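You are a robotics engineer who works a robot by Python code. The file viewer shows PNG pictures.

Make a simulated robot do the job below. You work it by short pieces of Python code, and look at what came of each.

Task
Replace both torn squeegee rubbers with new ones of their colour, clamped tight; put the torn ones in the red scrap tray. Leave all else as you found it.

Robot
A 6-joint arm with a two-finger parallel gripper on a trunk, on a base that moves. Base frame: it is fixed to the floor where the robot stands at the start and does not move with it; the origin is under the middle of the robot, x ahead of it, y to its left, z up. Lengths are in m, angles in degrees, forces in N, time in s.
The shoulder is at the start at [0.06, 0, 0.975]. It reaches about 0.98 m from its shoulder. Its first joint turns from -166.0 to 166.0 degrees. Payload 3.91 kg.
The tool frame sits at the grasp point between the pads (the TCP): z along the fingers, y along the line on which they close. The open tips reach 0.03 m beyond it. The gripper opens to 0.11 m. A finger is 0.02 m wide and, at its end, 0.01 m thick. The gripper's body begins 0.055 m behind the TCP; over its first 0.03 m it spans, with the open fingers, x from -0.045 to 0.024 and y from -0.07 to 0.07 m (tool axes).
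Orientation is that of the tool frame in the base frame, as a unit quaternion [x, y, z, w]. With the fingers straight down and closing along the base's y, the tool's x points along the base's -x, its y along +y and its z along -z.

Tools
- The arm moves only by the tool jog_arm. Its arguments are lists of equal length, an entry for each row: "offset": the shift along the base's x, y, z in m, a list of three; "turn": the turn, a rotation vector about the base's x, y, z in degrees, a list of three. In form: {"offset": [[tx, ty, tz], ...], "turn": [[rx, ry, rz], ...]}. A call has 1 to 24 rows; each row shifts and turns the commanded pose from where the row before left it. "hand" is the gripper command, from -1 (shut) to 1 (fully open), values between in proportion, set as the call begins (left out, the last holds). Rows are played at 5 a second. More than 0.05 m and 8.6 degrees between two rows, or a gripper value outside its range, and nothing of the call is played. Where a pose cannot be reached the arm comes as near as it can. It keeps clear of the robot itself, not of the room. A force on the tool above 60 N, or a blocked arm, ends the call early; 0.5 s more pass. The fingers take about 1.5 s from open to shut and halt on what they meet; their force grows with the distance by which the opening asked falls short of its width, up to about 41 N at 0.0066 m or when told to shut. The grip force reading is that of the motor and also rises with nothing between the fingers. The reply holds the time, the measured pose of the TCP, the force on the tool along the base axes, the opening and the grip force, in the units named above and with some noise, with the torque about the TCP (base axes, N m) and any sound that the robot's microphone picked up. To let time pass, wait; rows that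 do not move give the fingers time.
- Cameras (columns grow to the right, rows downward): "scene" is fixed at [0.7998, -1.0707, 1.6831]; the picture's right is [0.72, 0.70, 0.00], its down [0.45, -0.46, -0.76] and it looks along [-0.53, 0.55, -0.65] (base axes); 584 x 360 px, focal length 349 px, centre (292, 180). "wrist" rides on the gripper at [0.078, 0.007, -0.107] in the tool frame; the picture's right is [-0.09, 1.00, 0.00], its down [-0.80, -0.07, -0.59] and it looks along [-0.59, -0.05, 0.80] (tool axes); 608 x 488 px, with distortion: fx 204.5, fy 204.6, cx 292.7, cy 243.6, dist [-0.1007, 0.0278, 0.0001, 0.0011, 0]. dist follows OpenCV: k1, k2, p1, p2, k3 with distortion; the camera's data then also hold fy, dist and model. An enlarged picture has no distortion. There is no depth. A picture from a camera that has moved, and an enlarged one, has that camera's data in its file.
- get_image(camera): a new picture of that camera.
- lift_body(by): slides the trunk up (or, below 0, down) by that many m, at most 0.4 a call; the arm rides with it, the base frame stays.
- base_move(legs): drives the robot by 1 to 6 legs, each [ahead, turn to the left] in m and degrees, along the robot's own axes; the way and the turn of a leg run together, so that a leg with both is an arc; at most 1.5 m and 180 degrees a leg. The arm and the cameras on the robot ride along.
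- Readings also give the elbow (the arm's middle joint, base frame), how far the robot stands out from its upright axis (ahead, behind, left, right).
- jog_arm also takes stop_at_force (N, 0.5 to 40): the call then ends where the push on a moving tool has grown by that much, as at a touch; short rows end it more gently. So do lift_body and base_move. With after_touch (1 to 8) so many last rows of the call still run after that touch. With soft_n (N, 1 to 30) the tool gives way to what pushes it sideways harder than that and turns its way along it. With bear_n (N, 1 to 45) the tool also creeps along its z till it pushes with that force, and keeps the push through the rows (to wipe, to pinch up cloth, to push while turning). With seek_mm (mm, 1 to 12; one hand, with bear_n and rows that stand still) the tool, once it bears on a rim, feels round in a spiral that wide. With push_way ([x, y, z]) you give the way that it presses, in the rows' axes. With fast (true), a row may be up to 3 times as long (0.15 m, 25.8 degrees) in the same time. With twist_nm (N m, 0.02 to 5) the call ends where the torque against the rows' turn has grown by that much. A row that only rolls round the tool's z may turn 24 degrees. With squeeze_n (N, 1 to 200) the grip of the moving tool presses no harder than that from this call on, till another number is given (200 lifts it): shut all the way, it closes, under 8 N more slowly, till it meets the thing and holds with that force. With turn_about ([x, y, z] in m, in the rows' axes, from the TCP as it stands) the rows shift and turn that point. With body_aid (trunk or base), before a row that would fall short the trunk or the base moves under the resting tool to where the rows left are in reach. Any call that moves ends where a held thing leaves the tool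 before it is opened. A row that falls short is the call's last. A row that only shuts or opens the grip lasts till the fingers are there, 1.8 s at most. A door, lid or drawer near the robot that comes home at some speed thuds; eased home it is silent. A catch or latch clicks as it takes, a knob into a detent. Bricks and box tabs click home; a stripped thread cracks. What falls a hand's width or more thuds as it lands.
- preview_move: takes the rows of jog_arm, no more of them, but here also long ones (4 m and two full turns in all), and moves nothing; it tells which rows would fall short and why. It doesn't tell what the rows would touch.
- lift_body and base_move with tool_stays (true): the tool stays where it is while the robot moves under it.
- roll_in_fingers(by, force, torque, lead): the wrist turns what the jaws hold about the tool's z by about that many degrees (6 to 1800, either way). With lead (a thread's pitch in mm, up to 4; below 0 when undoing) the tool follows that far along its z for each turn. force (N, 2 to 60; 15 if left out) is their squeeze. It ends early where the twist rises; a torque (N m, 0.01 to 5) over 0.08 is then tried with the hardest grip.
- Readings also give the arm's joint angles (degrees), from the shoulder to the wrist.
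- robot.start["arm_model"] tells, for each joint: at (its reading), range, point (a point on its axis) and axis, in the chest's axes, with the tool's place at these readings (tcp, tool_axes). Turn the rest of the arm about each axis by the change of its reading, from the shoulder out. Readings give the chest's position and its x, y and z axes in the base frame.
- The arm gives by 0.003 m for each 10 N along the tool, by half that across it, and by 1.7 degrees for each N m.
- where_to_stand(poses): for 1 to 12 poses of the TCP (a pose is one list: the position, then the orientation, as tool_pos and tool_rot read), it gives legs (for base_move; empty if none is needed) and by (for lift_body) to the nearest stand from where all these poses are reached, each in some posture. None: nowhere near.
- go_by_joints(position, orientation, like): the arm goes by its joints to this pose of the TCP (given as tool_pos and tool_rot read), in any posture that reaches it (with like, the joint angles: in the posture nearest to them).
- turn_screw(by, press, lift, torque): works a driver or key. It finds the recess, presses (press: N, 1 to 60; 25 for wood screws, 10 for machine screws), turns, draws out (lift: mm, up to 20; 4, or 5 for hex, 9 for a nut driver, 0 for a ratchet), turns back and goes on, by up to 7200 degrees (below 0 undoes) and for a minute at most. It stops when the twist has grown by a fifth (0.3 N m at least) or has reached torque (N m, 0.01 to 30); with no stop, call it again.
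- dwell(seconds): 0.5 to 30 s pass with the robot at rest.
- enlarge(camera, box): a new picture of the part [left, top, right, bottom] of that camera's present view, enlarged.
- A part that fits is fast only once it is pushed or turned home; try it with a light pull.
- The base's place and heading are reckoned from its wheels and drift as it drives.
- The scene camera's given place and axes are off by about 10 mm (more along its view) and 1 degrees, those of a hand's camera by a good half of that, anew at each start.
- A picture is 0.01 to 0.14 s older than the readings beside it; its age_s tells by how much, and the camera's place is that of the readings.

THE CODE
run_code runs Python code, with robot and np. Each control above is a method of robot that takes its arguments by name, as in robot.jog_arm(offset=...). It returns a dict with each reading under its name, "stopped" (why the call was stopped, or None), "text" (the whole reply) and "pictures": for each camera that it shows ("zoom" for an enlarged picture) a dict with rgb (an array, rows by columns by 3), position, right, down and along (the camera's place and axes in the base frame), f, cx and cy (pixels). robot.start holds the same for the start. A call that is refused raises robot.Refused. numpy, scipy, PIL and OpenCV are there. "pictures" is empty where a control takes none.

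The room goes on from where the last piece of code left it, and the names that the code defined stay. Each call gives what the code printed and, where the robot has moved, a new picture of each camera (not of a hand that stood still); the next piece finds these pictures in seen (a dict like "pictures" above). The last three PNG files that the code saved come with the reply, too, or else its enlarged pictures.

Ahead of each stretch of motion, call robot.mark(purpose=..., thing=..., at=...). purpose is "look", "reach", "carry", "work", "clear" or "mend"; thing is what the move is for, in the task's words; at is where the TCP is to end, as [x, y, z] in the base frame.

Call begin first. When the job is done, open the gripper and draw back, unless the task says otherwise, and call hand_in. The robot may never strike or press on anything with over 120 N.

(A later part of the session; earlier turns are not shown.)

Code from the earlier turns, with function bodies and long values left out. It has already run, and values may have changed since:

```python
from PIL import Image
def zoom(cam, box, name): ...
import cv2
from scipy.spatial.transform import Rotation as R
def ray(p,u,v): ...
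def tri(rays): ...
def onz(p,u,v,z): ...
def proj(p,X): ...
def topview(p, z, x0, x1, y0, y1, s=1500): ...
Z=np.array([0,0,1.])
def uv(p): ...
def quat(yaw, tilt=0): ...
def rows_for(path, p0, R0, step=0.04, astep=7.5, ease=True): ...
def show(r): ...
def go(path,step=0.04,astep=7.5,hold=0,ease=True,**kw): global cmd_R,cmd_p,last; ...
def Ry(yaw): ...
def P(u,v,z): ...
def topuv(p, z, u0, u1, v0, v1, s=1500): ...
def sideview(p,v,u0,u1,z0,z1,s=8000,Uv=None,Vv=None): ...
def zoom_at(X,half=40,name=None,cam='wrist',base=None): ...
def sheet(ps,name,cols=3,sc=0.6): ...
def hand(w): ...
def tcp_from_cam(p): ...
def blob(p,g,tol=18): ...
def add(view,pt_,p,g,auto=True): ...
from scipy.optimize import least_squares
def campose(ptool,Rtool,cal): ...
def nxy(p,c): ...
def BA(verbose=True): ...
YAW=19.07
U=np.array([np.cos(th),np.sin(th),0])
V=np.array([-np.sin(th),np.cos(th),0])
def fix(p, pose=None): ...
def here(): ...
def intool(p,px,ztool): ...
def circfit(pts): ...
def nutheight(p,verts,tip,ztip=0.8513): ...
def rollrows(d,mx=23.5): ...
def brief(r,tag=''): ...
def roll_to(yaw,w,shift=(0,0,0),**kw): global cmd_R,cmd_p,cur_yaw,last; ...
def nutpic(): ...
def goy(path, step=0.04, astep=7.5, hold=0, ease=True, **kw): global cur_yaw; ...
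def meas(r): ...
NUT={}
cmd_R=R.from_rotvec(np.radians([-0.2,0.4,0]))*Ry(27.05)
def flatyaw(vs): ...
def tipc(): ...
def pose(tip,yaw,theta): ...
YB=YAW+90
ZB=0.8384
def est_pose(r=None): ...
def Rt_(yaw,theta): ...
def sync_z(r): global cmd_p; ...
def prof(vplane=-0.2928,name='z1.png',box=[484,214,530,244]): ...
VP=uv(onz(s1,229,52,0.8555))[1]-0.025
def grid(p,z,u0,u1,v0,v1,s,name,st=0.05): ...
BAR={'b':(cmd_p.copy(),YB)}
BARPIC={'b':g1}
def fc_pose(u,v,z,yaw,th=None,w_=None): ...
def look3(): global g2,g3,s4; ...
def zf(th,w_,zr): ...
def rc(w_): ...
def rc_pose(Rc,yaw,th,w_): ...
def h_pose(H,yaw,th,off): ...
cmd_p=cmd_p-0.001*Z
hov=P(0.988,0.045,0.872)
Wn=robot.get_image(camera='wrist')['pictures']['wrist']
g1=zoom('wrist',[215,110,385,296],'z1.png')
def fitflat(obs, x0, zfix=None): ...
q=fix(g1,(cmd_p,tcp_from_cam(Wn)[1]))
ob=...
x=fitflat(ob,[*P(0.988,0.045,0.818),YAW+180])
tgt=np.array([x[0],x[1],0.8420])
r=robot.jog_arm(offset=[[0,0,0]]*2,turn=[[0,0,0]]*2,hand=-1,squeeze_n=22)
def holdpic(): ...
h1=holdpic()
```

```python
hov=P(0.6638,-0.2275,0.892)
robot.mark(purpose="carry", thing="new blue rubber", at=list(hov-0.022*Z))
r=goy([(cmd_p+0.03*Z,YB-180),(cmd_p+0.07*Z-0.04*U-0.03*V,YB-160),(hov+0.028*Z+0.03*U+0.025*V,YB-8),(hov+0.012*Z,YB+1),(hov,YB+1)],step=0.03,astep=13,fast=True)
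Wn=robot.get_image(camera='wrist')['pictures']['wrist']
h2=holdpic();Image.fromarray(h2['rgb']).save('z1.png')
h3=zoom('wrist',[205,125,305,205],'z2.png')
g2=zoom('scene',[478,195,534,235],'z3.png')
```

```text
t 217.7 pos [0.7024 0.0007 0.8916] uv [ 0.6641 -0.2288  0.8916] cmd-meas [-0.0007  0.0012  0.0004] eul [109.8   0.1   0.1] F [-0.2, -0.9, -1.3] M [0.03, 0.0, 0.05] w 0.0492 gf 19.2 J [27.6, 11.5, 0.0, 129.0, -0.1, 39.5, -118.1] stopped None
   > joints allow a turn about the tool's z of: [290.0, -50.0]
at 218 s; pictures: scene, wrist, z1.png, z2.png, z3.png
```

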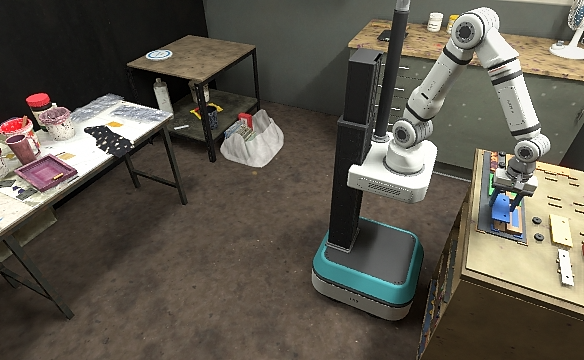

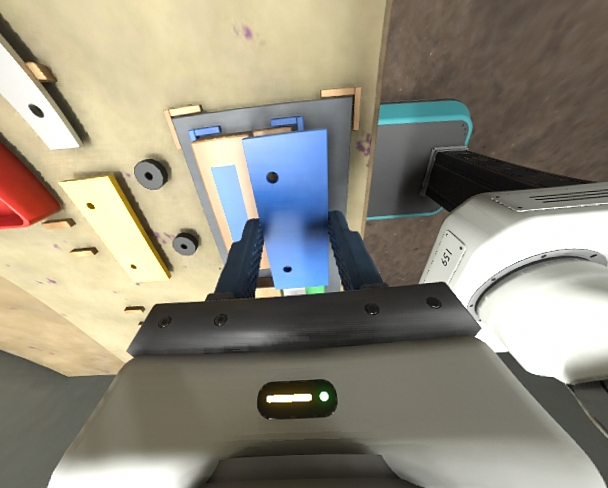

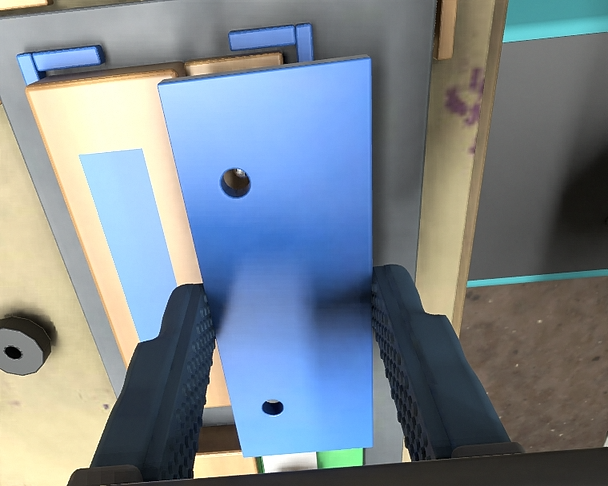

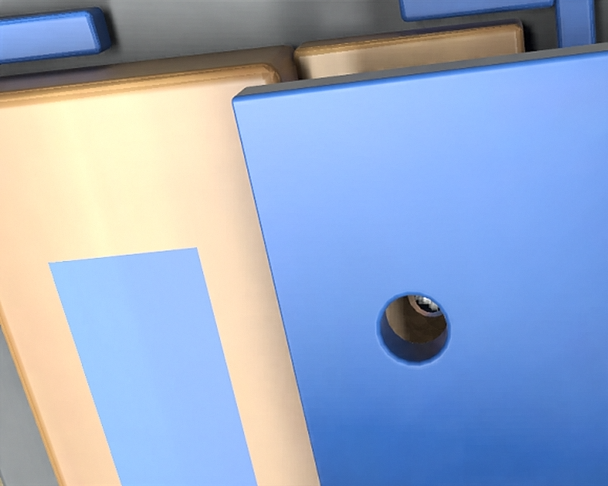

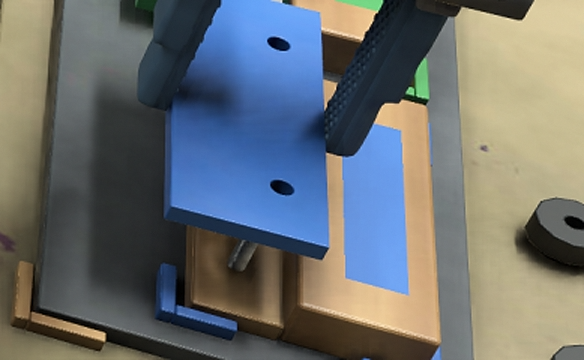

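```python
from scipy.ndimage import map_coordinates, gaussian_filter
def edgefit(pics,segs,x0,zfix=None,pts=(),rng=(7,4,2.5),tilt=False,draw=None):
    # segs: list of model polylines (arrays of points); pose x=[x,y,z,yaw(,rx,ry)]
    x=np.array(list(x0)+([0,0] if tilt and len(x0)==4 else []),float)
    def W_(x,m):
        Rm=R.from_euler('z',x[3],degrees=True)
        if len(x)>4: Rm=Rm*R.from_rotvec(np.radians([x[4],x[5],0]))
        return np.array([x[0],x[1],x[2] if zfix is None else zfix])+Rm.apply(m)
    def pr(q,Xs): return np.array([proj(q,X) for X in Xs])
    ims=[gaussian_filter(q['rgb'].astype(float),(0.8,0.8,0)) for q in pics]
    for rr in rng:
        ob=[]
        for q,im in zip(pics,ims):
            for sg in segs:
                sg=np.array(sg);p=pr(q,W_(x,sg));t=np.gradient(p,axis=0);t/=np.linalg.norm(t,axis=1)[:,None];n=np.c_[-t[:,1],t[:,0]]
                for m,pp,nn in zip(sg,p,n):
                    if not(rr+2<pp[0]<im.shape[1]-rr-2 and rr+2<pp[1]<im.shape[0]-rr-2): continue
                    s=np.arange(-rr-.5,rr+.51,0.25);L=pp[None]+s[:,None]*nn[None]
                    pf=np.stack([map_coordinates(im[...,c],[L[:,1]-.5,L[:,0]-.5],order=1) for c in range(3)],1)
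                    g=np.linalg.norm(pf[4:]-pf[:-4],axis=1);i=np.argmax(g)
                    if g[i]>6 and 0<i<len(g)-1:
                        w_=np.clip(g-0.75*g[i],0,None)*(np.abs(np.arange(len(g))-i)<6)
                        ob.append((q,m,pp+nn*(s[2:-2]@w_/w_.sum()),nn))
        def res(x):
            return np.array([(proj(q,W_(x,m))-e)@n for q,m,e,n in ob]+[v for q,px,m in pts for v in 3*(proj(q,W_(x,m))-np.array(px))]+[(x[2]-x0[2])*1e-2])
        s=least_squares(res,x,x_scale=[.001,.001,.001,1,1,1][:len(x)],loss='soft_l1',f_scale=0.5);x=s.x
    if zfix is not None: x[2]=zfix
    print('uv',uv(x[:3]),'yaw-YAW',round(x[3]-YAW,2),'tilt',x[4:].round(2),'n',len(ob),'med px',np.median(np.abs(s.fun)).round(2))
    if draw:
        im=pics[0]['rgb'].copy() if not os.path.exists(draw+'.tmp') else None
        for sg in segs:
            for p in pr(pics[0],W_(x,np.array(sg))): cv2.circle(im,(int(p[0]),int(p[1])),1,(255,0,0),-1)
        Image.fromarray(im).save(draw)
    return x
import os
def seg(a,b,n=12): return np.linspace(a,b,n)
def circ(c,rad,n=16): return np.array([[c[0]+rad*np.cos(t),c[1]+rad*np.sin(t),c[2]] for t in np.linspace(0,2*np.pi,n,endpoint=False)])
# rubber, origin on the hole line at its top face
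RUB=[seg((.015,-.062,0),(.015,-.018,0)),seg((.015,.035,0),(.015,.062,0),6),seg((-.035,-.062,0),(-.035,-.018,0)),seg((-.035,.035,0),(-.035,.062,0),6),
     seg((-.032,.065,0),(.012,.065,0),8),circ((0,-.04,0),.00375),circ((0,.04,0),.00375)]
LAB=[seg((.0312,-.043,0),(.0312,-.008,0)),seg((.0511,-.043,0),(.0511,.02,0),16),seg((.033,-.045,0),(.049,-.045,0),10)]
def cur_pose():
    p,Rm=est_pose();return (np.array([cmd_p[0],cmd_p[1],p[2]*0.5+cmd_p[2]*0.5]),Rm)
po=cur_pose();print(uv(po[0]))
q2,q3=fix(h2,po),fix(h3,po)
xr=fitflat([(q2,(159,84),(0.015,-0.065,0)),(q2,(370,57),(-0.035,-0.065,0)),(q2,(243,456),(0.015,0.065,0)),(q2,(372,446),(-0.035,0.065,0)),(q3,(414,328),(0,-0.04,0)),(q2,(272.5,407.5),(0,0.04,0))],[*P(0.674,-0.2275,0.866),YAW+1])
xr2=edgefit([q2,q3],RUB,xr,tilt=True,draw='z1.png')
xh=fitflat([(q3,(197,248),(0.0312,-0.045,0)),(q3,(49,263),(0.0511,-0.045,0)),(q3,(429,303),(0,-0.04,0.015))],[*P(0.674,-0.2275,ZB),YAW+1],zfix=ZB)
xh2=edgefit([q2,q3],LAB,xh,zfix=ZB,draw='z2.png')
print(proj(q3,xh2[:3]+R.from_euler('z',xh2[3],degrees=True).apply([0,-0.04,0.015])))
```

```text
[ 0.6638 -0.2275  0.8923]
fit uv [ 0.6741 -0.2279  0.8669] yaw-YAW 0.96 rms px 1.21
uv [ 0.6742 -0.2279  0.8675] yaw-YAW 1.04 tilt [0.34 6.22] n 93 med px 0.25
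fit uv [ 0.6744 -0.2266  0.8384] yaw-YAW -0.37 rms px 0.79
uv [ 0.6738 -0.2271  0.8384] yaw-YAW 0.26 tilt [] n 66 med px 0.17
[430.5907 298.0471]
at 218 s; pictures: z1.png, z2.png
```

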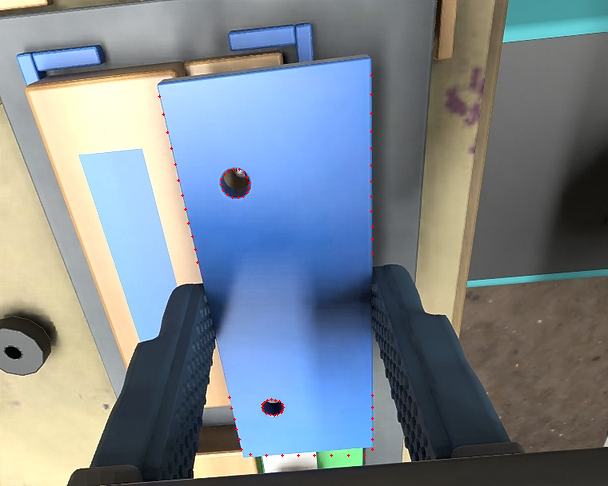

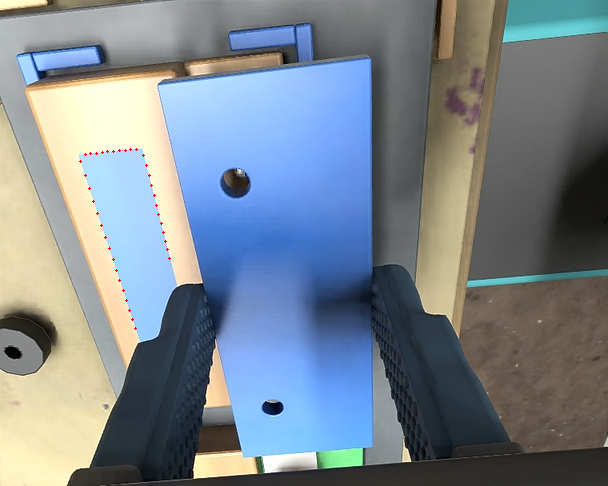

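```python
p1=cmd_p-0.0003*U+0.0011*V
r=goy([(p1-0.003*Z,YB+0.3),(np.array([p1[0],p1[1],0.8697]),YB+0.3)],step=0.004,ease=False,stop_at_force=3);sync_z(r)
h2=holdpic();Image.fromarray(h2['rgb']).save('z1.png')
s4=prof(VP,'z2.png')
```

```text
t 219.3 pos [0.7019 0.0027 0.8709] uv [ 0.6643 -0.2268  0.8709] cmd-meas [-0.0008  0.0001 -0.0012] eul [109.4   0.1  -0.1] F [0.3, -1.1, -0.9] M [-0.02, -0.01, 0.04] w 0.0492 gf 19.6 J [27.4, 14.0, 0.0, 130.1, -0.1, 35.9, -117.4] stopped None
   > joints allow a turn about the tool's z of: [290.0, -50.0]
at 219 s; pictures: scene, wrist, z1.png, z2.png
```

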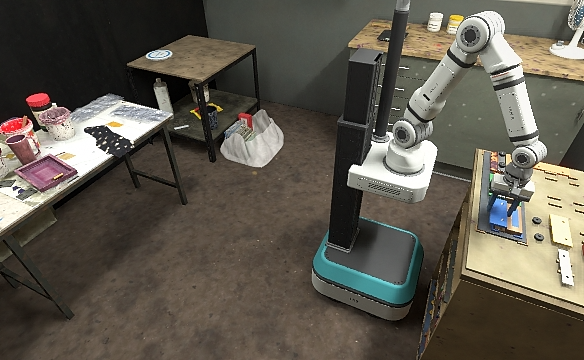

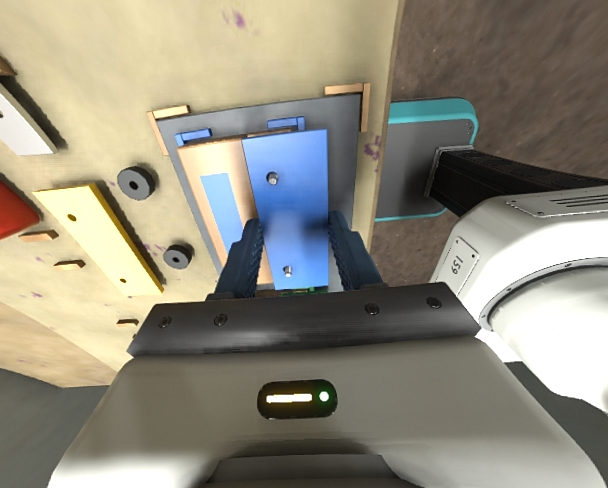

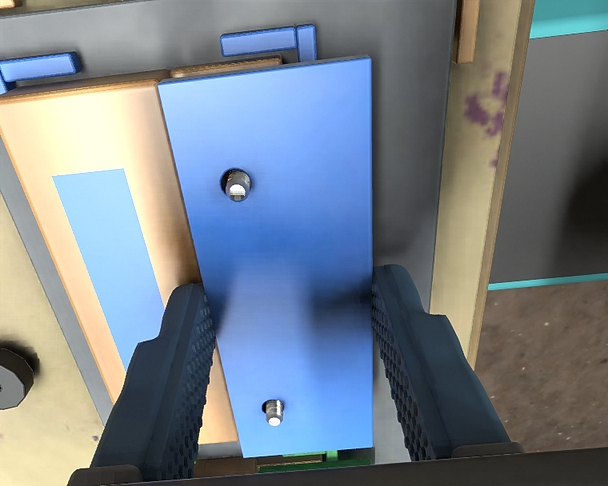

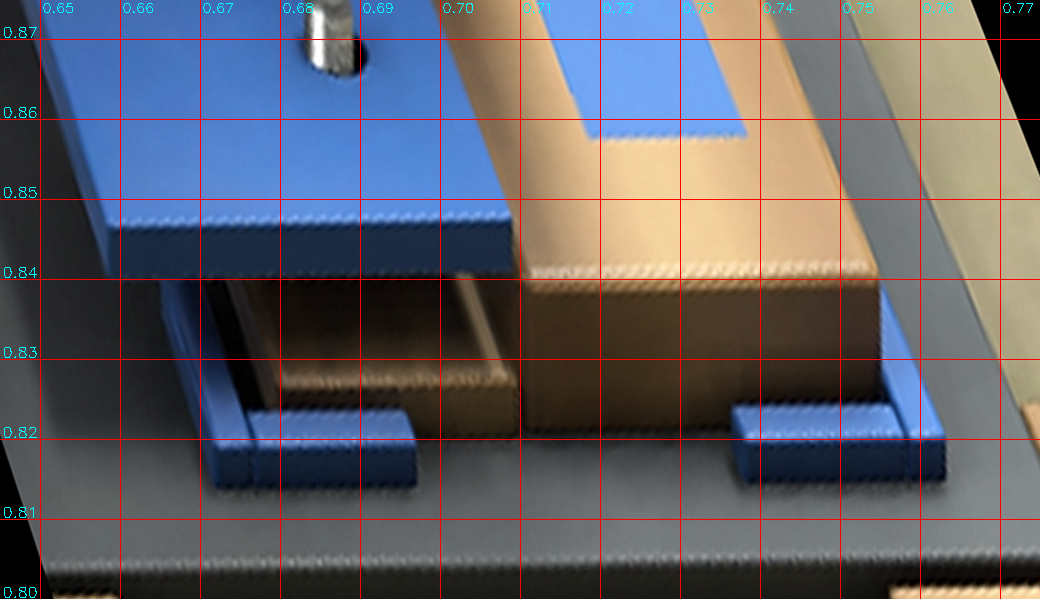

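```python
r=goy([(cmd_p-0.002*Z-0.0004*U,YB+0.3)])
robot.mark(purpose="clear", thing="new blue rubber", at=list(cmd_p+0.03*Z))
r=robot.jog_arm(offset=[[0,0,0]]*2,turn=[[0,0,0]]*2,hand=hand(0.06),squeeze_n=200);last=r;show(r)
h2=holdpic();Image.fromarray(h2['rgb']).save('z1.png')
s4=prof(VP,'z2.png')
```

```text
t 219.8 pos [0.702  0.0017 0.8674] uv [ 0.664  -0.2278  0.8674] cmd-meas [-0.0013  0.001   0.0003] eul [109.2   0.1  -0.2] F [0.0, 0.7, -0.9] M [0.03, -0.01, 0.02] w 0.0492 gf 19.1 J [27.4, 14.4, 0.0, 130.2, -0.1, 35.5, -117.4] stopped None
   > joints allow a turn about the tool's z of: [290.0, -50.0]
t 220.8 pos [0.7001 0.0027 0.8675] uv [ 0.6626 -0.2262  0.8675] cmd-meas [ 0.0006 -0.      0.0002] eul [109.4   0.1  -0.1] F [-0.6, 0.1, -0.4] M [-0.01, 0.0, -0.02] w 0.06 gf 0.1 J [27.5, 14.3, 0.0, 130.3, -0.1, 35.4, -117.6] stopped None
   > mean force: [-0.18, -0.4, -0.2]
   > joints allow a turn about the tool's z of: [290.0, -50.0]
at 221 s; pictures: scene, wrist, z1.png, z2.png
```

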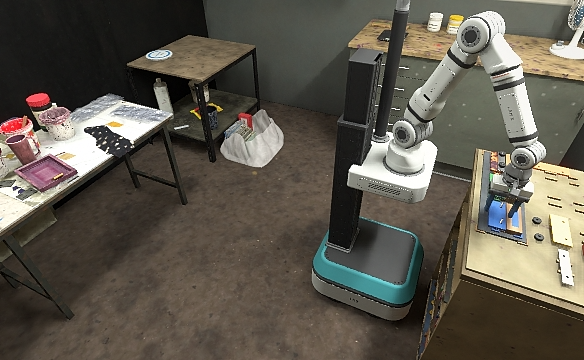

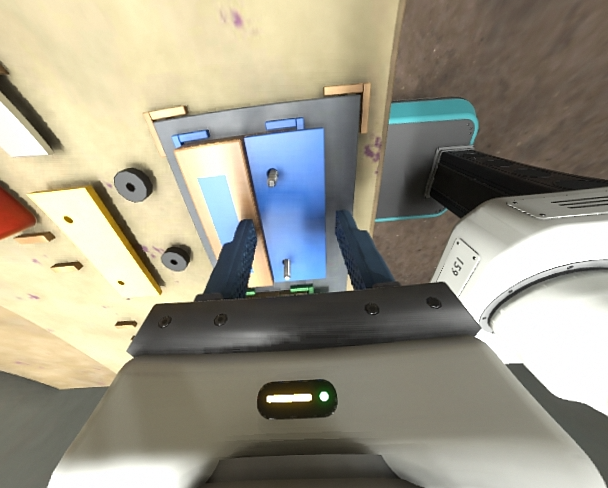

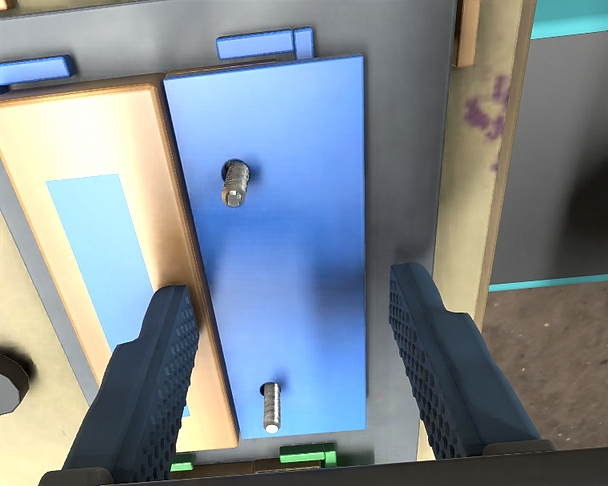

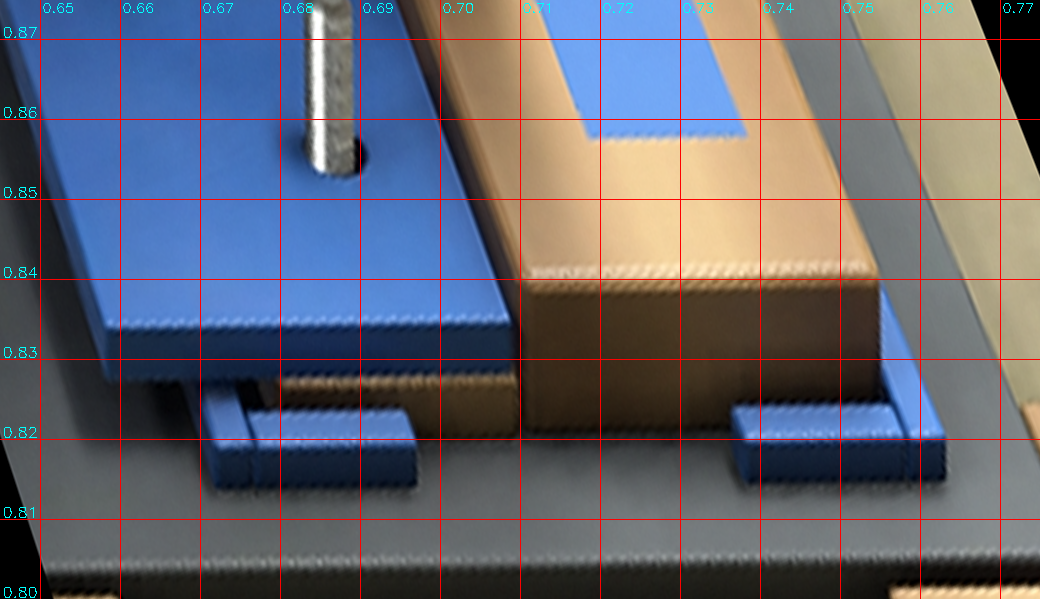

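```python
po=cur_pose();q2=fix(h2,po);print(uv(po[0]))
xh=fitflat([(q2,(119,174),(0.0312,-0.045,0)),(q2,(46,181),(0.0511,-0.045,0)),(q2,(233.5,198.5),(0,-0.04,0.015)),(q2,(272.5,427.5),(0,0.04,0.015))],[*P(0.674,-0.2275,ZB),YAW+1],zfix=ZB)
XH=edgefit([q2],LAB,xh,zfix=ZB,pts=[(q2,(233.5,198.5),(0,-0.04,0.015)),(q2,(272.5,427.5),(0,0.04,0.015))])
bp=BAR['b'][0]
robot.mark(purpose="reach", thing="clamp bar of the blue squeegee", at=list(bp))
r=goy([(cmd_p+0.024*Z,YB+0.3)],step=0.02)
r=goy([(cmd_p+0.008*Z+0.025*U-0.02*V,YB),(bp+0.04*Z-0.02*U+0.015*V,YB),(bp+0.015*Z,YB)],step=0.035,hand=hand(0.038))
h2=holdpic();Image.fromarray(h2['rgb']).save('z1.png')
```

```text
[ 0.6631 -0.2264  0.8678]
fit uv [ 0.6733 -0.2267  0.8384] yaw-YAW 0.58 rms px 0.58
uv [ 0.6735 -0.2268  0.8384] yaw-YAW 0.61 tilt [] n 36 med px 0.22
t 221.8 pos [0.7008 0.0019 0.893 ] uv [ 0.663  -0.2272  0.893 ] cmd-meas [-0.0001  0.0008 -0.0013] eul [109.4   0.1  -0.1] F [-0.6, -1.1, 0.3] M [-0.01, 0.0, -0.01] w 0.06 gf 0.1 J [27.5, 11.6, 0.0, 129.1, -0.1, 39.4, -117.5] stopped None
   > joints allow a turn about the tool's z of: [290.0, -50.0]
t 223.9 pos [ 0.9221 -0.0658  0.8676] uv [ 0.85   -0.3635  0.8676] cmd-meas [-0.0011  0.0001 -0.0032] eul [109.    0.1   0.1] F [0.7, 0.8, 0.2] M [0.01, -0.03, -0.01] w 0.0381 gf 0.1 J [30.9, 40.3, 0.0, 85.2, -0.1, 54.6, -120.5] stopped None
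   > joints allow a turn about the tool's z of: [290.0, -50.0]
at 224 s; pictures: scene, wrist, z1.png
```

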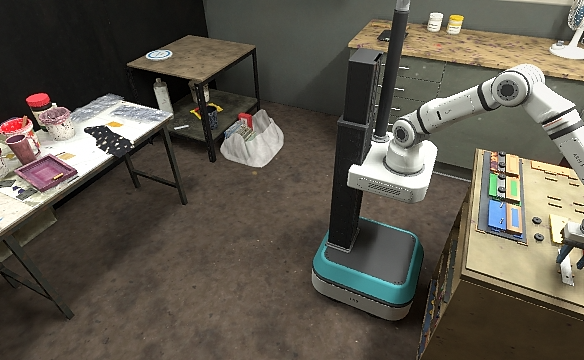

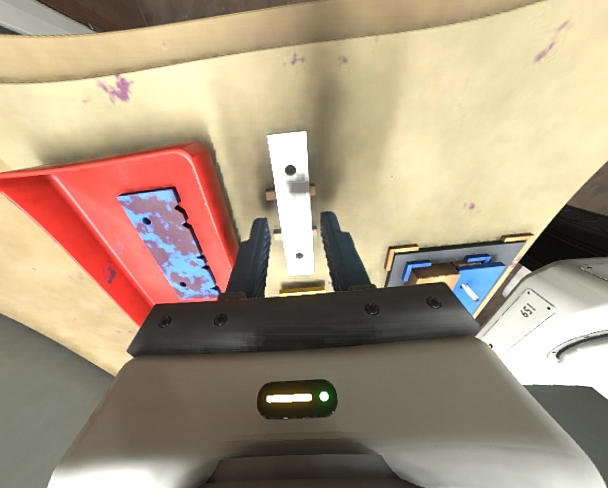

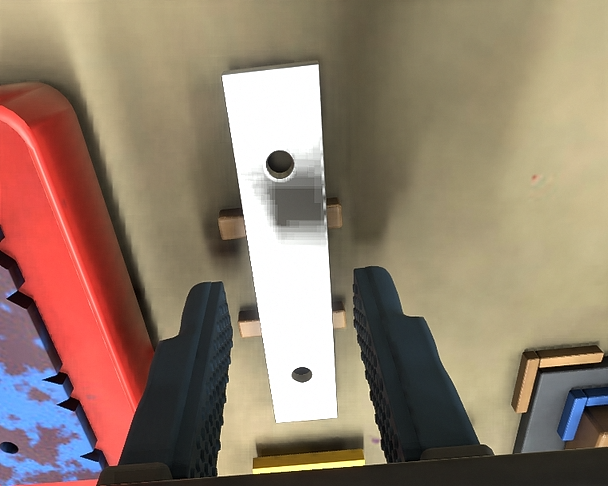

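```python
def barfit(q,c,x0,zfix=None):
    return fitflat([(q,c[0],(0.013,-0.065,0)),(q,c[1],(-0.013,-0.065,0)),(q,c[2],(0.013,0.065,0)),(q,c[3],(-0.013,0.065,0))],x0,zfix)
pe,Rm=est_pose();print(uv(pe),uv(cmd_p))
xb=barfit(fix(h2,(cmd_p,Rm)),[(222,75),(319,65),(275,422),(337,418)],[*P(0.849,-0.363,0.8235),YAW])
xb0=barfit(fix(BARPIC['b'],(bp,Ry(YB).as_matrix())),[(193,81),(309,70),(257,479),(327,475)],[*P(0.849,-0.363,0.8235),YAW])
```

```text
[ 0.8497 -0.3632  0.8674] [ 0.849  -0.363   0.8644]
fit uv [ 0.8483 -0.3612  0.8198] yaw-YAW -0.36 rms px 0.33
fit uv [ 0.849  -0.3628  0.8233] yaw-YAW -0.5 rms px 0.71
at 224 s; pictures: none, as the robot has not moved
```

```python
cmd_p=cmd_p+0.002*Z
tgt=np.array([xb[0],xb[1],0.8480])
r=goy([(tgt,YB-0.3)],step=0.01)
r=robot.jog_arm(offset=[[0,0,0]],turn=[[0,0,0]],hand=-1,squeeze_n=16);last=r;show(r)
hov=np.array([XH[0],XH[1],0.8895])
robot.mark(purpose="carry", thing="clamp bar of the blue squeegee", at=list(hov-0.021*Z))
yy=YB+0.6
r=goy([(cmd_p+0.02*Z,YB-0.3),(cmd_p+0.048*Z-0.025*U+0.02*V,YB),(hov+0.012*Z+0.015*U-0.012*V,yy),(hov,yy)],step=0.028)
h2=holdpic();Image.fromarray(h2['rgb']).save('z1.png')
h3=zoom('wrist',[225,125,325,205],'z2.png')
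```

```text
t 224.9 pos [ 0.9193 -0.0651  0.8466] uv [ 0.8476 -0.3619  0.8466] cmd-meas [0.0004 0.0009 0.0014] eul [109.   0.  -0.] F [-0.2, -0.5, -0.3] M [0.0, 0.02, -0.01] w 0.0381 gf 0.0 J [30.7, 41.4, 0.0, 86.5, -0.1, 52.1, -120.3] stopped None
   > joints allow a turn about the tool's z of: [290.0, -50.0]
t 226.3 pos [ 0.9206 -0.0657  0.8468] uv [ 0.8486 -0.3629  0.8468] cmd-meas [-0.0009  0.0015  0.0012] eul [109.    0.1   0.1] F [-0.4, 0.0, 0.1] M [-0.02, -0.01, -0.01] w 0.0252 gf 15.6 J [30.8, 41.4, 0.0, 86.4, -0.1, 52.2, -120.3] stopped None
   > mean force: [0.04, 0.05, 0.18]
   > joints allow a turn about the tool's z of: [290.0, -50.0]
t 229.1 pos [0.7118 0.0054 0.887 ] uv [ 0.6745 -0.2275  0.887 ] cmd-meas [-0.0012  0.0003  0.0025] eul [109.4  -0.2  -0.1] F [-0.6, 0.1, -0.7] M [0.01, -0.02, 0.01] w 0.0252 gf 15.9 J [26.7, 13.0, 0.0, 127.9, -0.2, 39.0, -116.6] stopped None
   > joints allow a turn about the tool's z of: [290.0, -50.0]
at 229 s; pictures: scene, wrist, z1.png, z2.png
```

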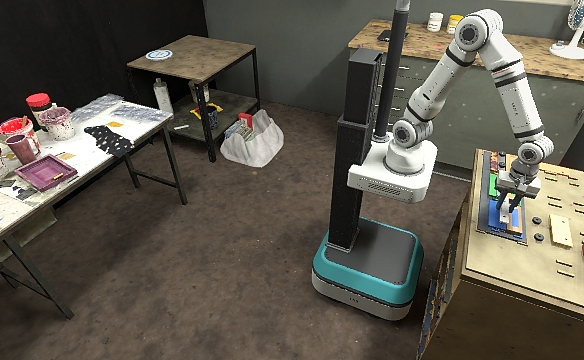

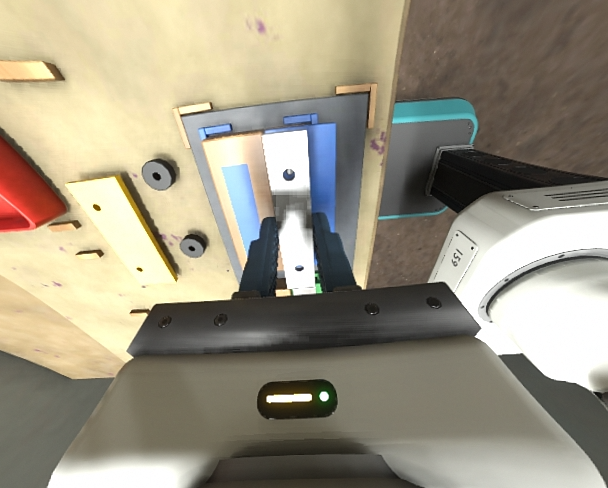

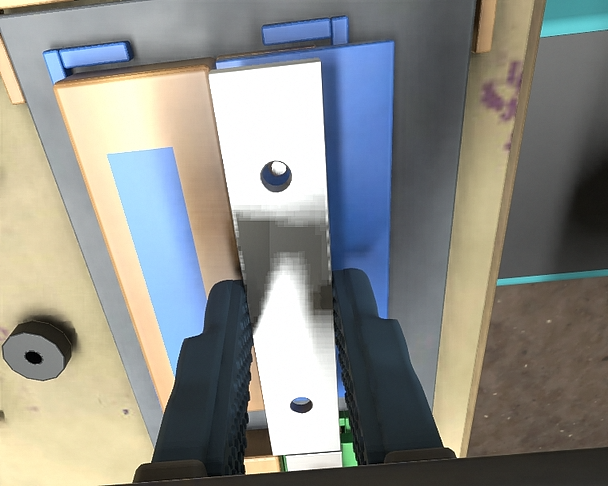

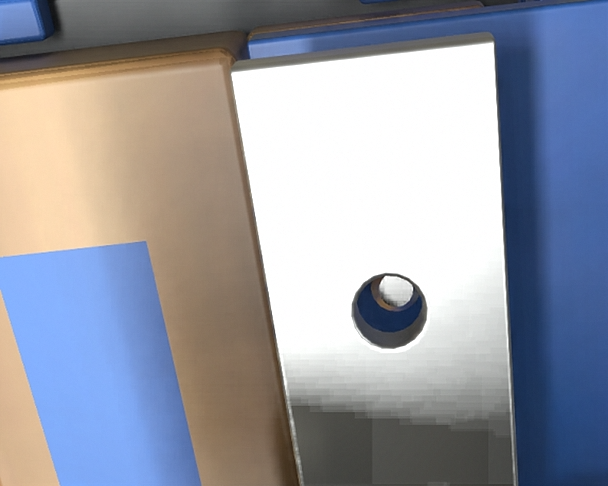

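```python
pe,Rm=est_pose();print(uv(pe),uv(cmd_p))
po=(np.array([cmd_p[0],cmd_p[1],pe[2]]),Rm);q2,q3=fix(h2,po),fix(h3,po)
xb=fitflat([(q3,(232,72),(0.013,-0.065,0)),(q3,(494,42),(-0.013,-0.065,0)),(q2,(273,455),(0.013,0.065,0)),(q2,(341,451),(-0.013,0.065,0)),(q3,(389,311),(0,-0.04,0)),(q2,(301.5,405),(0,0.04,0))],[*P(0.6735,-0.2268,0.862),YAW])
xh=edgefit([q2,q3],LAB,XH,zfix=ZB,pts=[(q3,(396,291),(0,-0.04,0.015))])
print(proj(q3,xh[:3]+R.from_euler('z',xh[3],degrees=True).apply([0,-0.04,0.015])))
```

```text
[ 0.6743 -0.2263  0.8875] [ 0.6735 -0.2268  0.8895]
fit uv [ 0.6735 -0.228   0.8628] yaw-YAW 0.21 rms px 0.93
uv [ 0.6729 -0.2275  0.8384] yaw-YAW 0.25 tilt [] n 64 med px 0.23
[395.9269 291.0462]
at 229 s; pictures: none, as the robot has not moved
```

```python
cmd_p=cmd_p-0.0015*Z
p1=cmd_p-0.0006*U+0.0005*V
r=goy([(p1-0.002*Z,yy),(np.array([p1[0],p1[1],0.8690]),yy)],step=0.004,ease=False,stop_at_force=3);sync_z(r)
h2=holdpic();Image.fromarray(h2['rgb']).save('z1.png')
if not r['stopped']:
    robot.mark(purpose="clear", thing="clamp bar of the blue squeegee", at=list(cmd_p+0.03*Z))
    r=robot.jog_arm(offset=[[0,0,0]]*2,turn=[[0,0,0]]*2,hand=hand(0.038),squeeze_n=200);last=r;show(r)
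    h2=holdpic();Image.fromarray(h2['rgb']).save('z2.png')
s4=prof(VP,'z3.png')
```

```text
t 230.4 pos [0.7093 0.0055 0.8691] uv [ 0.6722 -0.2265  0.8691] cmd-meas [ 0.0006  0.0005 -0.0001] eul [109.4  -0.2  -0.1] F [0.7, 0.6, 0.0] M [0.01, 0.0, 0.03] w 0.0252 gf 16.0 J [26.8, 15.0, 0.0, 129.0, -0.2, 35.8, -116.7] stopped None
   > joints allow a turn about the tool's z of: [290.0, -50.0]
t 231.4 pos [0.7094 0.0055 0.869 ] uv [ 0.6723 -0.2266  0.869 ] cmd-meas [0.0005 0.0005 0.    ] eul [109.4  -0.2  -0.1] F [0.6, -0.3, 0.4] M [0.0, 0.02, -0.01] w 0.0383 gf 0.0 J [26.8, 15.1, 0.0, 129.0, -0.2, 35.8, -116.7] stopped None
   > mean force: [0.17, 0.32, -0.33]
   > joints allow a turn about the tool's z of: [290.0, -50.0]
at 231 s; pictures: scene, wrist, z1.png, z2.png, z3.png
```

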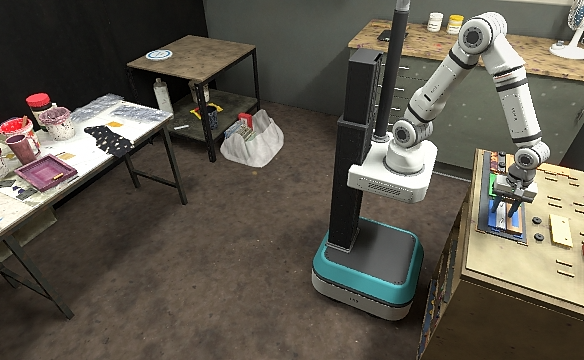

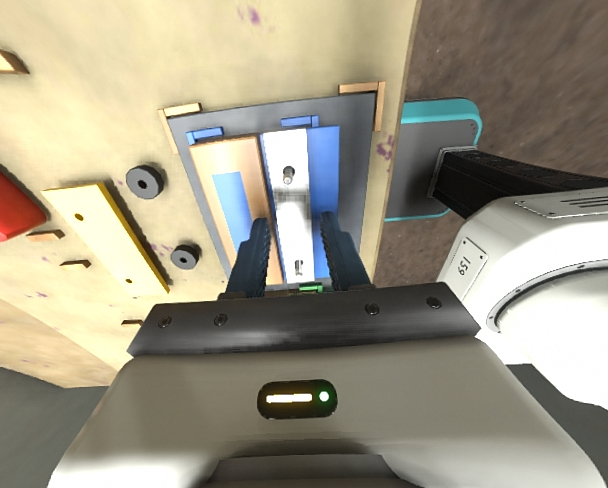

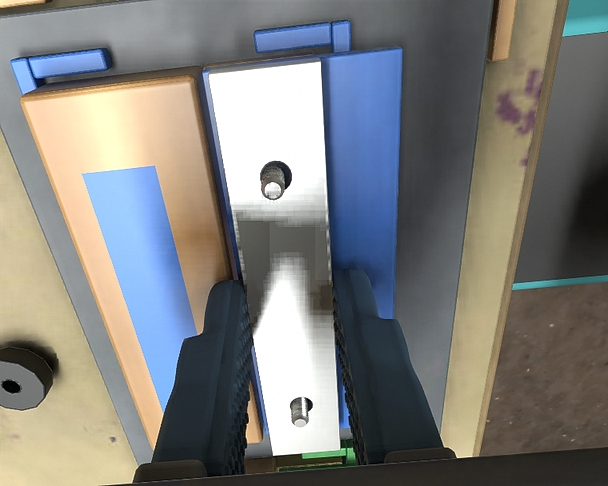

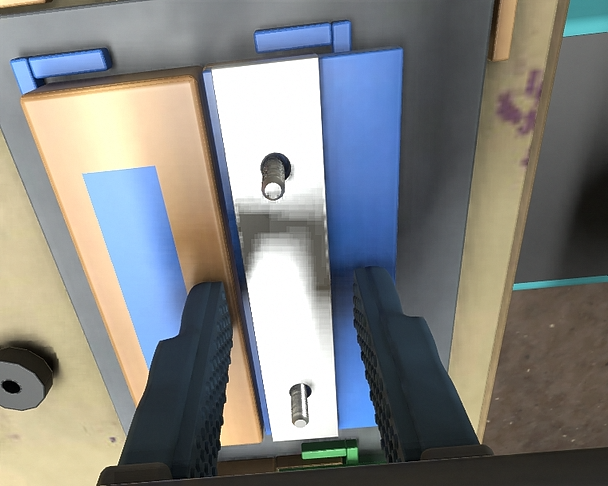

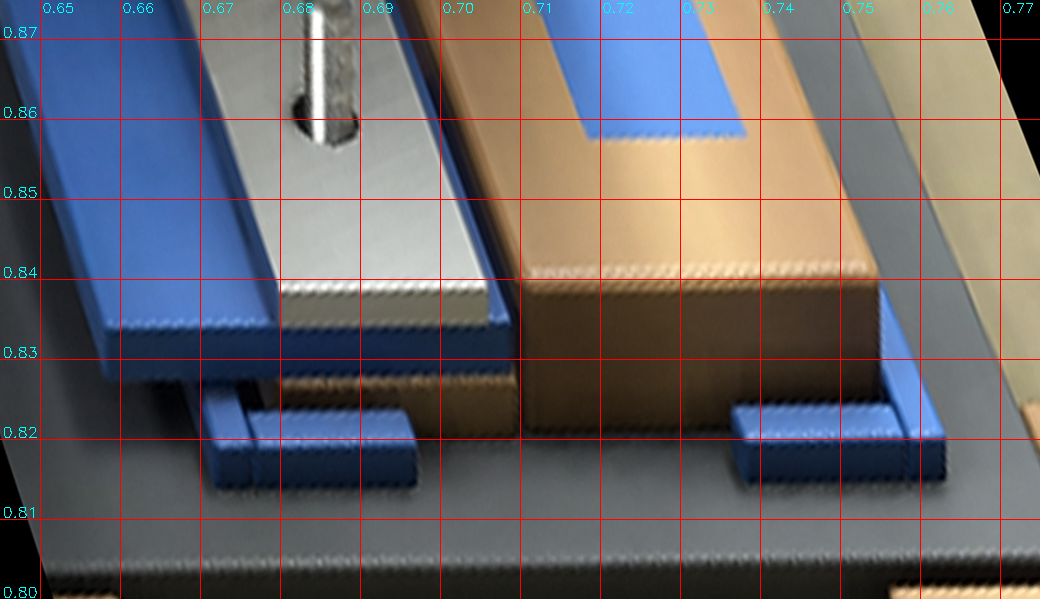

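```python
po=cur_pose();q2=fix(h2,po);print(uv(po[0]))
XH=edgefit([q2],LAB,XH,zfix=ZB,pts=[(q2,(273.5,191.5),(0,-0.04,0.015)),(q2,(300,422),(0,0.04,0.015))])
def stud(XH,s): return XH[:3]+R.from_euler('z',XH[3],degrees=True).apply([0,0.04*s,0.015])
np_,ny=NUT['bf'];ny=ny+30
robot.mark(purpose="reach", thing="second thumb nut of the blue squeegee", at=list(np_))
r=goy([(cmd_p+0.015*Z+0.003*U,yy),(cmd_p+0.025*Z+0.03*U+0.005*V,yy+3),(np_+0.042*Z-0.012*U,ny),(np_+0.02*Z,ny)],step=0.028)
pn=nutpic();Image.fromarray(pn['rgb']).save('z1.png')
```

```text
[ 0.6729 -0.2263  0.869 ]
uv [ 0.6738 -0.227   0.8384] yaw-YAW 0.34 tilt [] n 38 med px 0.25
t 233.3 pos [0.8059 0.0774 0.8638] uv [ 0.787  -0.1902  0.8638] cmd-meas [-0.      0.0002 -0.0002] eul [126.3  -0.2  -0.2] F [0.0, -0.2, -0.5] M [0.01, -0.01, -0.02] w 0.0383 gf 0.1 J [16.7, 25.6, 0.0, 112.6, -0.3, 41.7, -123.4] stopped None
   > joints allow a turn about the tool's z of: [290.0, -50.0]
at 233 s; pictures: scene, wrist, z1.png
```

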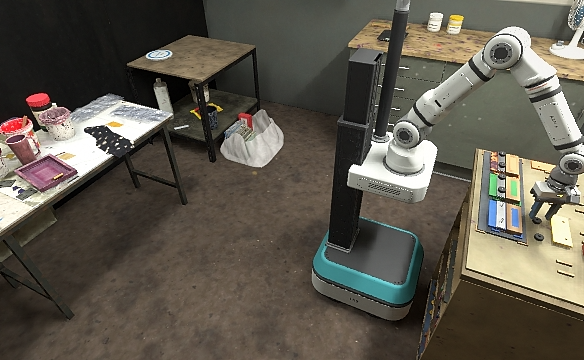

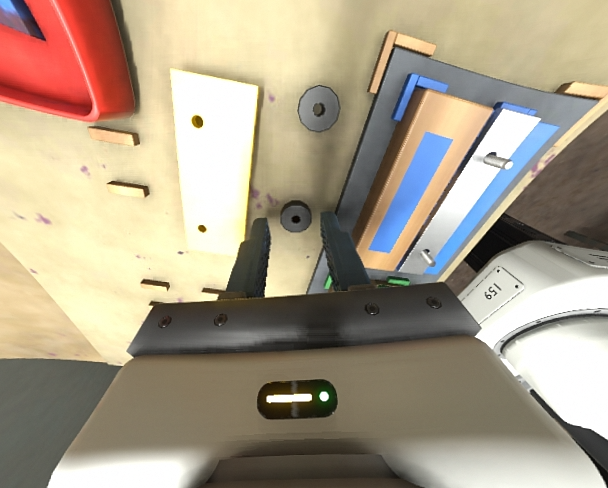

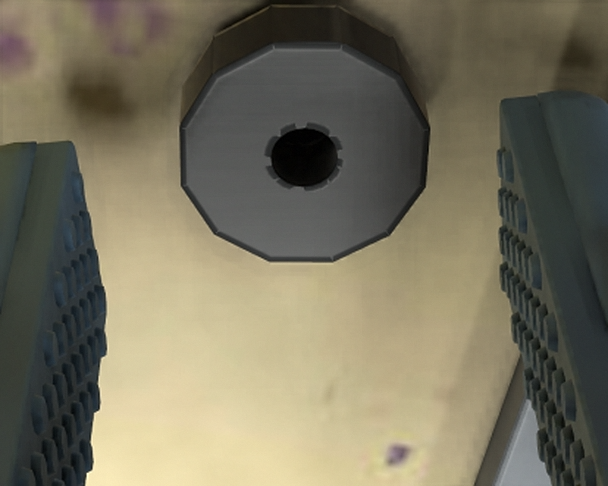

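```python
pe,Rm=est_pose();zt=(pe[2]+cmd_p[2])/2-0.8246
e=intool(pn,(304,157),zt);print(e,zt,'ref',intool(pn,(297,272),0.019))
vs=[intool(pn,v,zt) for v in [(273,42),(342,43),(401,74),(430,127),(426,186),(390,236),(334,261),(271,261),(215,234),(181,183),(180,125),(213,73)]]
print(flatyaw(vs))
tgt=cmd_p+cmd_R.apply([e[0],e[1],0]);tgt[2]=0.8440
r=goy([(tgt,ny)],step=0.01)
r=robot.jog_arm(offset=[[0,0,0]],turn=[[0,0,0]],hand=hand(0.0215));last=r;show(r)
pn=nutpic();Image.fromarray(pn['rgb']).save('z1.png')
```

```text
[0.0004 0.0012 0.0392] 0.03917170069456799 ref [-0.0001 -0.      0.019 ]
(np.float64(6.65069170394303), array([0.0004, 0.0012]), np.float64(0.013053403514294326))
t 234.3 pos [0.8048 0.0774 0.8451] uv [ 0.7859 -0.1898  0.8451] cmd-meas [ 0.0004 -0.0008 -0.0011] eul [126.3  -0.1  -0.2] F [0.6, 0.1, 0.0] M [0.05, 0.0, 0.02] w 0.0383 gf 0.0 J [16.7, 27.3, 0.0, 113.4, -0.3, 39.1, -123.4] stopped None
   > joints allow a turn about the tool's z of: [290.0, -50.0]
t 235.1 pos [0.8047 0.0775 0.8451] uv [ 0.7859 -0.1897  0.8451] cmd-meas [ 0.0005 -0.0009 -0.0011] eul [126.3  -0.1  -0.2] F [0.1, -0.4, 0.5] M [-0.04, -0.01, 0.01] w 0.0238 gf 11.9 J [16.7, 27.3, 0.0, 113.4, -0.3, 39.1, -123.4] stopped None
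   > mean force: [0.1, 0.16, -0.12]
   > joints allow a turn about the tool's z of: [290.0, -50.0]
at 235 s; pictures: scene, wrist, z1.png
```

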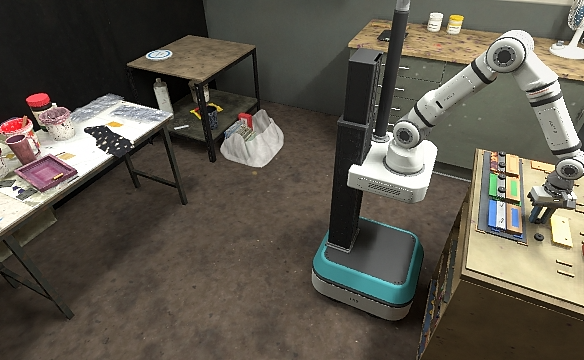

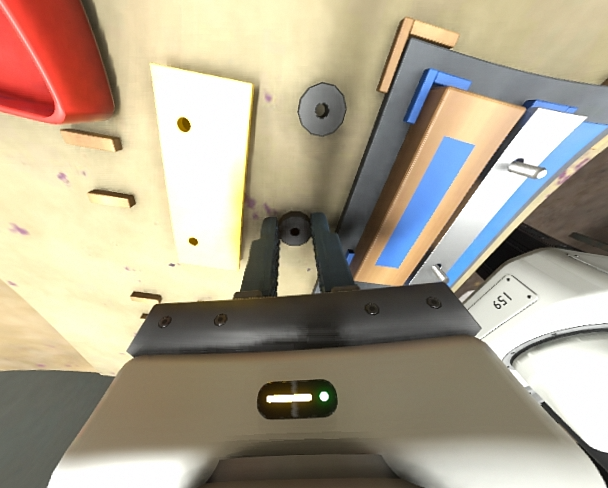

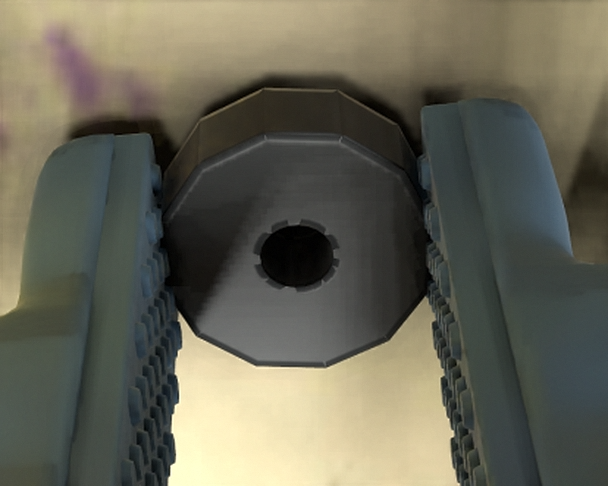

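```python
nut_off=intool(pn,(297,256),0.0205);print(nut_off)
sp=stud(XH,1);YT=156.4
hov=sp-Ry(YT).apply([nut_off[0],nut_off[1],0]);hov[2]=0.892
robot.mark(purpose="carry", thing="second thumb nut of the blue squeegee", at=list(hov-0.016*Z))
r=goy([(cmd_p+0.025*Z,ny),(cmd_p+0.055*Z-0.025*U,ny+10),(hov+0.012*Z+0.012*U,YT),(hov,YT)],step=0.028)
h2=zoom('wrist',[200,40,440,260],'z1.png')
pn=nutpic();Image.fromarray(pn['rgb']).save('z2.png')
```

```text
[0.0007 0.0001 0.0205]
t 237.0 pos [0.6967 0.042  0.8907] uv [ 0.6722 -0.1879  0.8907] cmd-meas [0.0004 0.0017 0.0013] eul [156.3  -0.1   0.1] F [-0.2, 0.7, 0.2] M [-0.02, 0.02, 0.01] w 0.0238 gf 12.0 J [21.7, 10.6, 0.0, 130.6, 0.2, 38.6, -158.8] stopped None
   > joints allow a turn about the tool's z of: [330.0, -10.0]
at 237 s; pictures: scene, wrist, z1.png, z2.png
```

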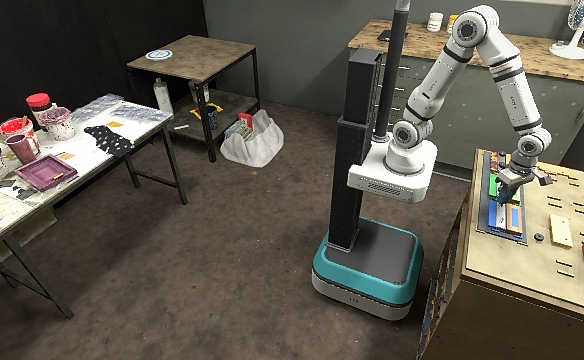

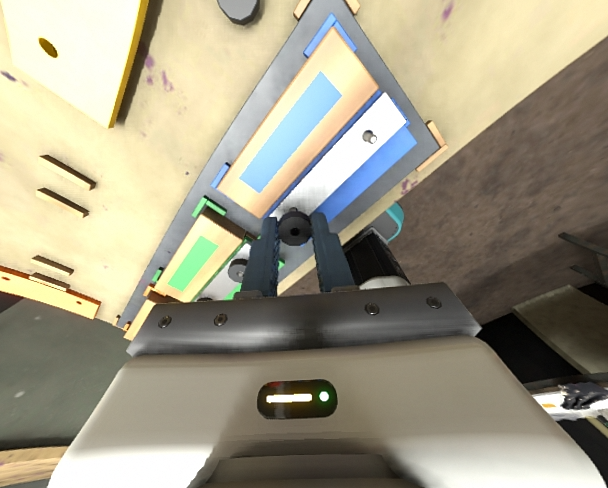

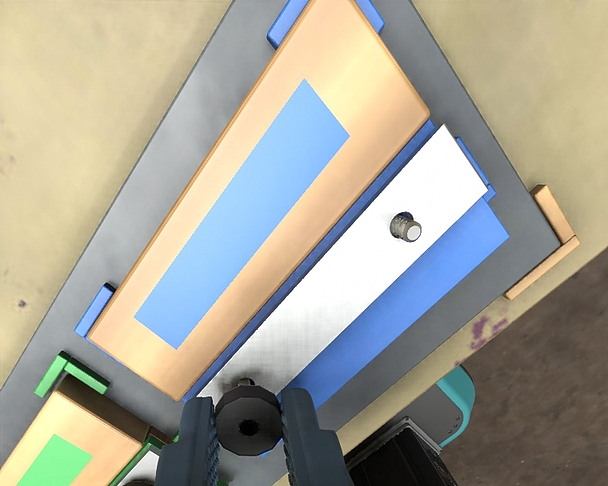

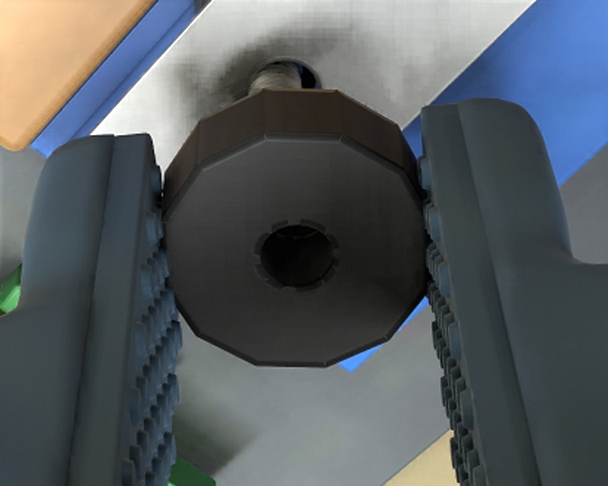

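```python
LABF=[seg((.0312,-.043,0),(.0312,.043,0),20),seg((.0511,-.043,0),(.0511,.043,0),20),seg((.033,-.045,0),(.049,-.045,0),8),seg((.033,.045,0),(.049,.045,0),8)]
po=cur_pose();q2=fix(h2,po);print(uv(po[0]))
x0=fitflat([(q2,(350,136),(0.0312,-0.045,0)),(q2,(304,79),(0.0511,-0.045,0)),(q2,(178,350),(0.0312,0.045,0)),(q2,(134,316),(0.0511,0.045,0)),(q2,(413.5,233.5),(0,-0.04,0.015))],XH)
xh=edgefit([q2],LABF,x0,pts=[(q2,(413.5,233.5),(0,-0.04,0.015))])
sp=stud(xh,1);d=po[1].T@(sp-po[0]);print('stud in tool',d,'nut',nut_off)
qn=fix(pn,po);print(proj(qn,sp-0.0145*Z),proj(qn,sp-0.011*Z))
```

```text
[ 0.6731 -0.1865  0.8917]
fit uv [ 0.6749 -0.2258  0.8385] yaw-YAW 0.38 rms px 0.48
uv [ 0.675  -0.2257  0.8394] yaw-YAW 0.32 tilt [] n 56 med px 0.1
stud in tool [ 0.0007 -0.0016  0.0374] nut [0.0007 0.0001 0.0205]
[275.4858  98.1516] [275.7543 113.5743]
at 237 s; pictures: none, as the robot has not moved
```

```python
p1=cmd_p+cmd_R.apply([0,-0.0016,0])
r=goy([(p1-0.002*Z,YT),(np.array([p1[0],p1[1],0.873]),YT)],step=0.003,ease=False,stop_at_force=3);sync_z(r);print(uv(cmd_p))
pn=nutpic();Image.fromarray(pn['rgb']).save('z2.png')
```

```text
t 238.3 pos [0.697  0.045  0.8871] uv [ 0.6735 -0.1852  0.8871] cmd-meas [ 0.0008  0.0002 -0.0141] eul [156.2  -0.1  -0. ] F [0.6, -0.1, -0.5] M [-0.02, 0.0, 0.02] w 0.0238 gf 12.2 J [21.2, 11.2, 0.0, 130.7, 0.1, 38.0, -158.2] stopped stopped in row 4: the force on the tool changed by as much as was asked; the commanded pose now lies on the row's line, as far along as the tool got
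   > joints allow a turn about the tool's z of: [330.0, -10.0]
   > stopped in row 4: the force on the tool changed by as much as was asked; the commanded pose now lies on the row's line, as far along as the tool got
[ 0.6742 -0.1853  0.8873]
at 238 s; pictures: scene, wrist, z2.png
```

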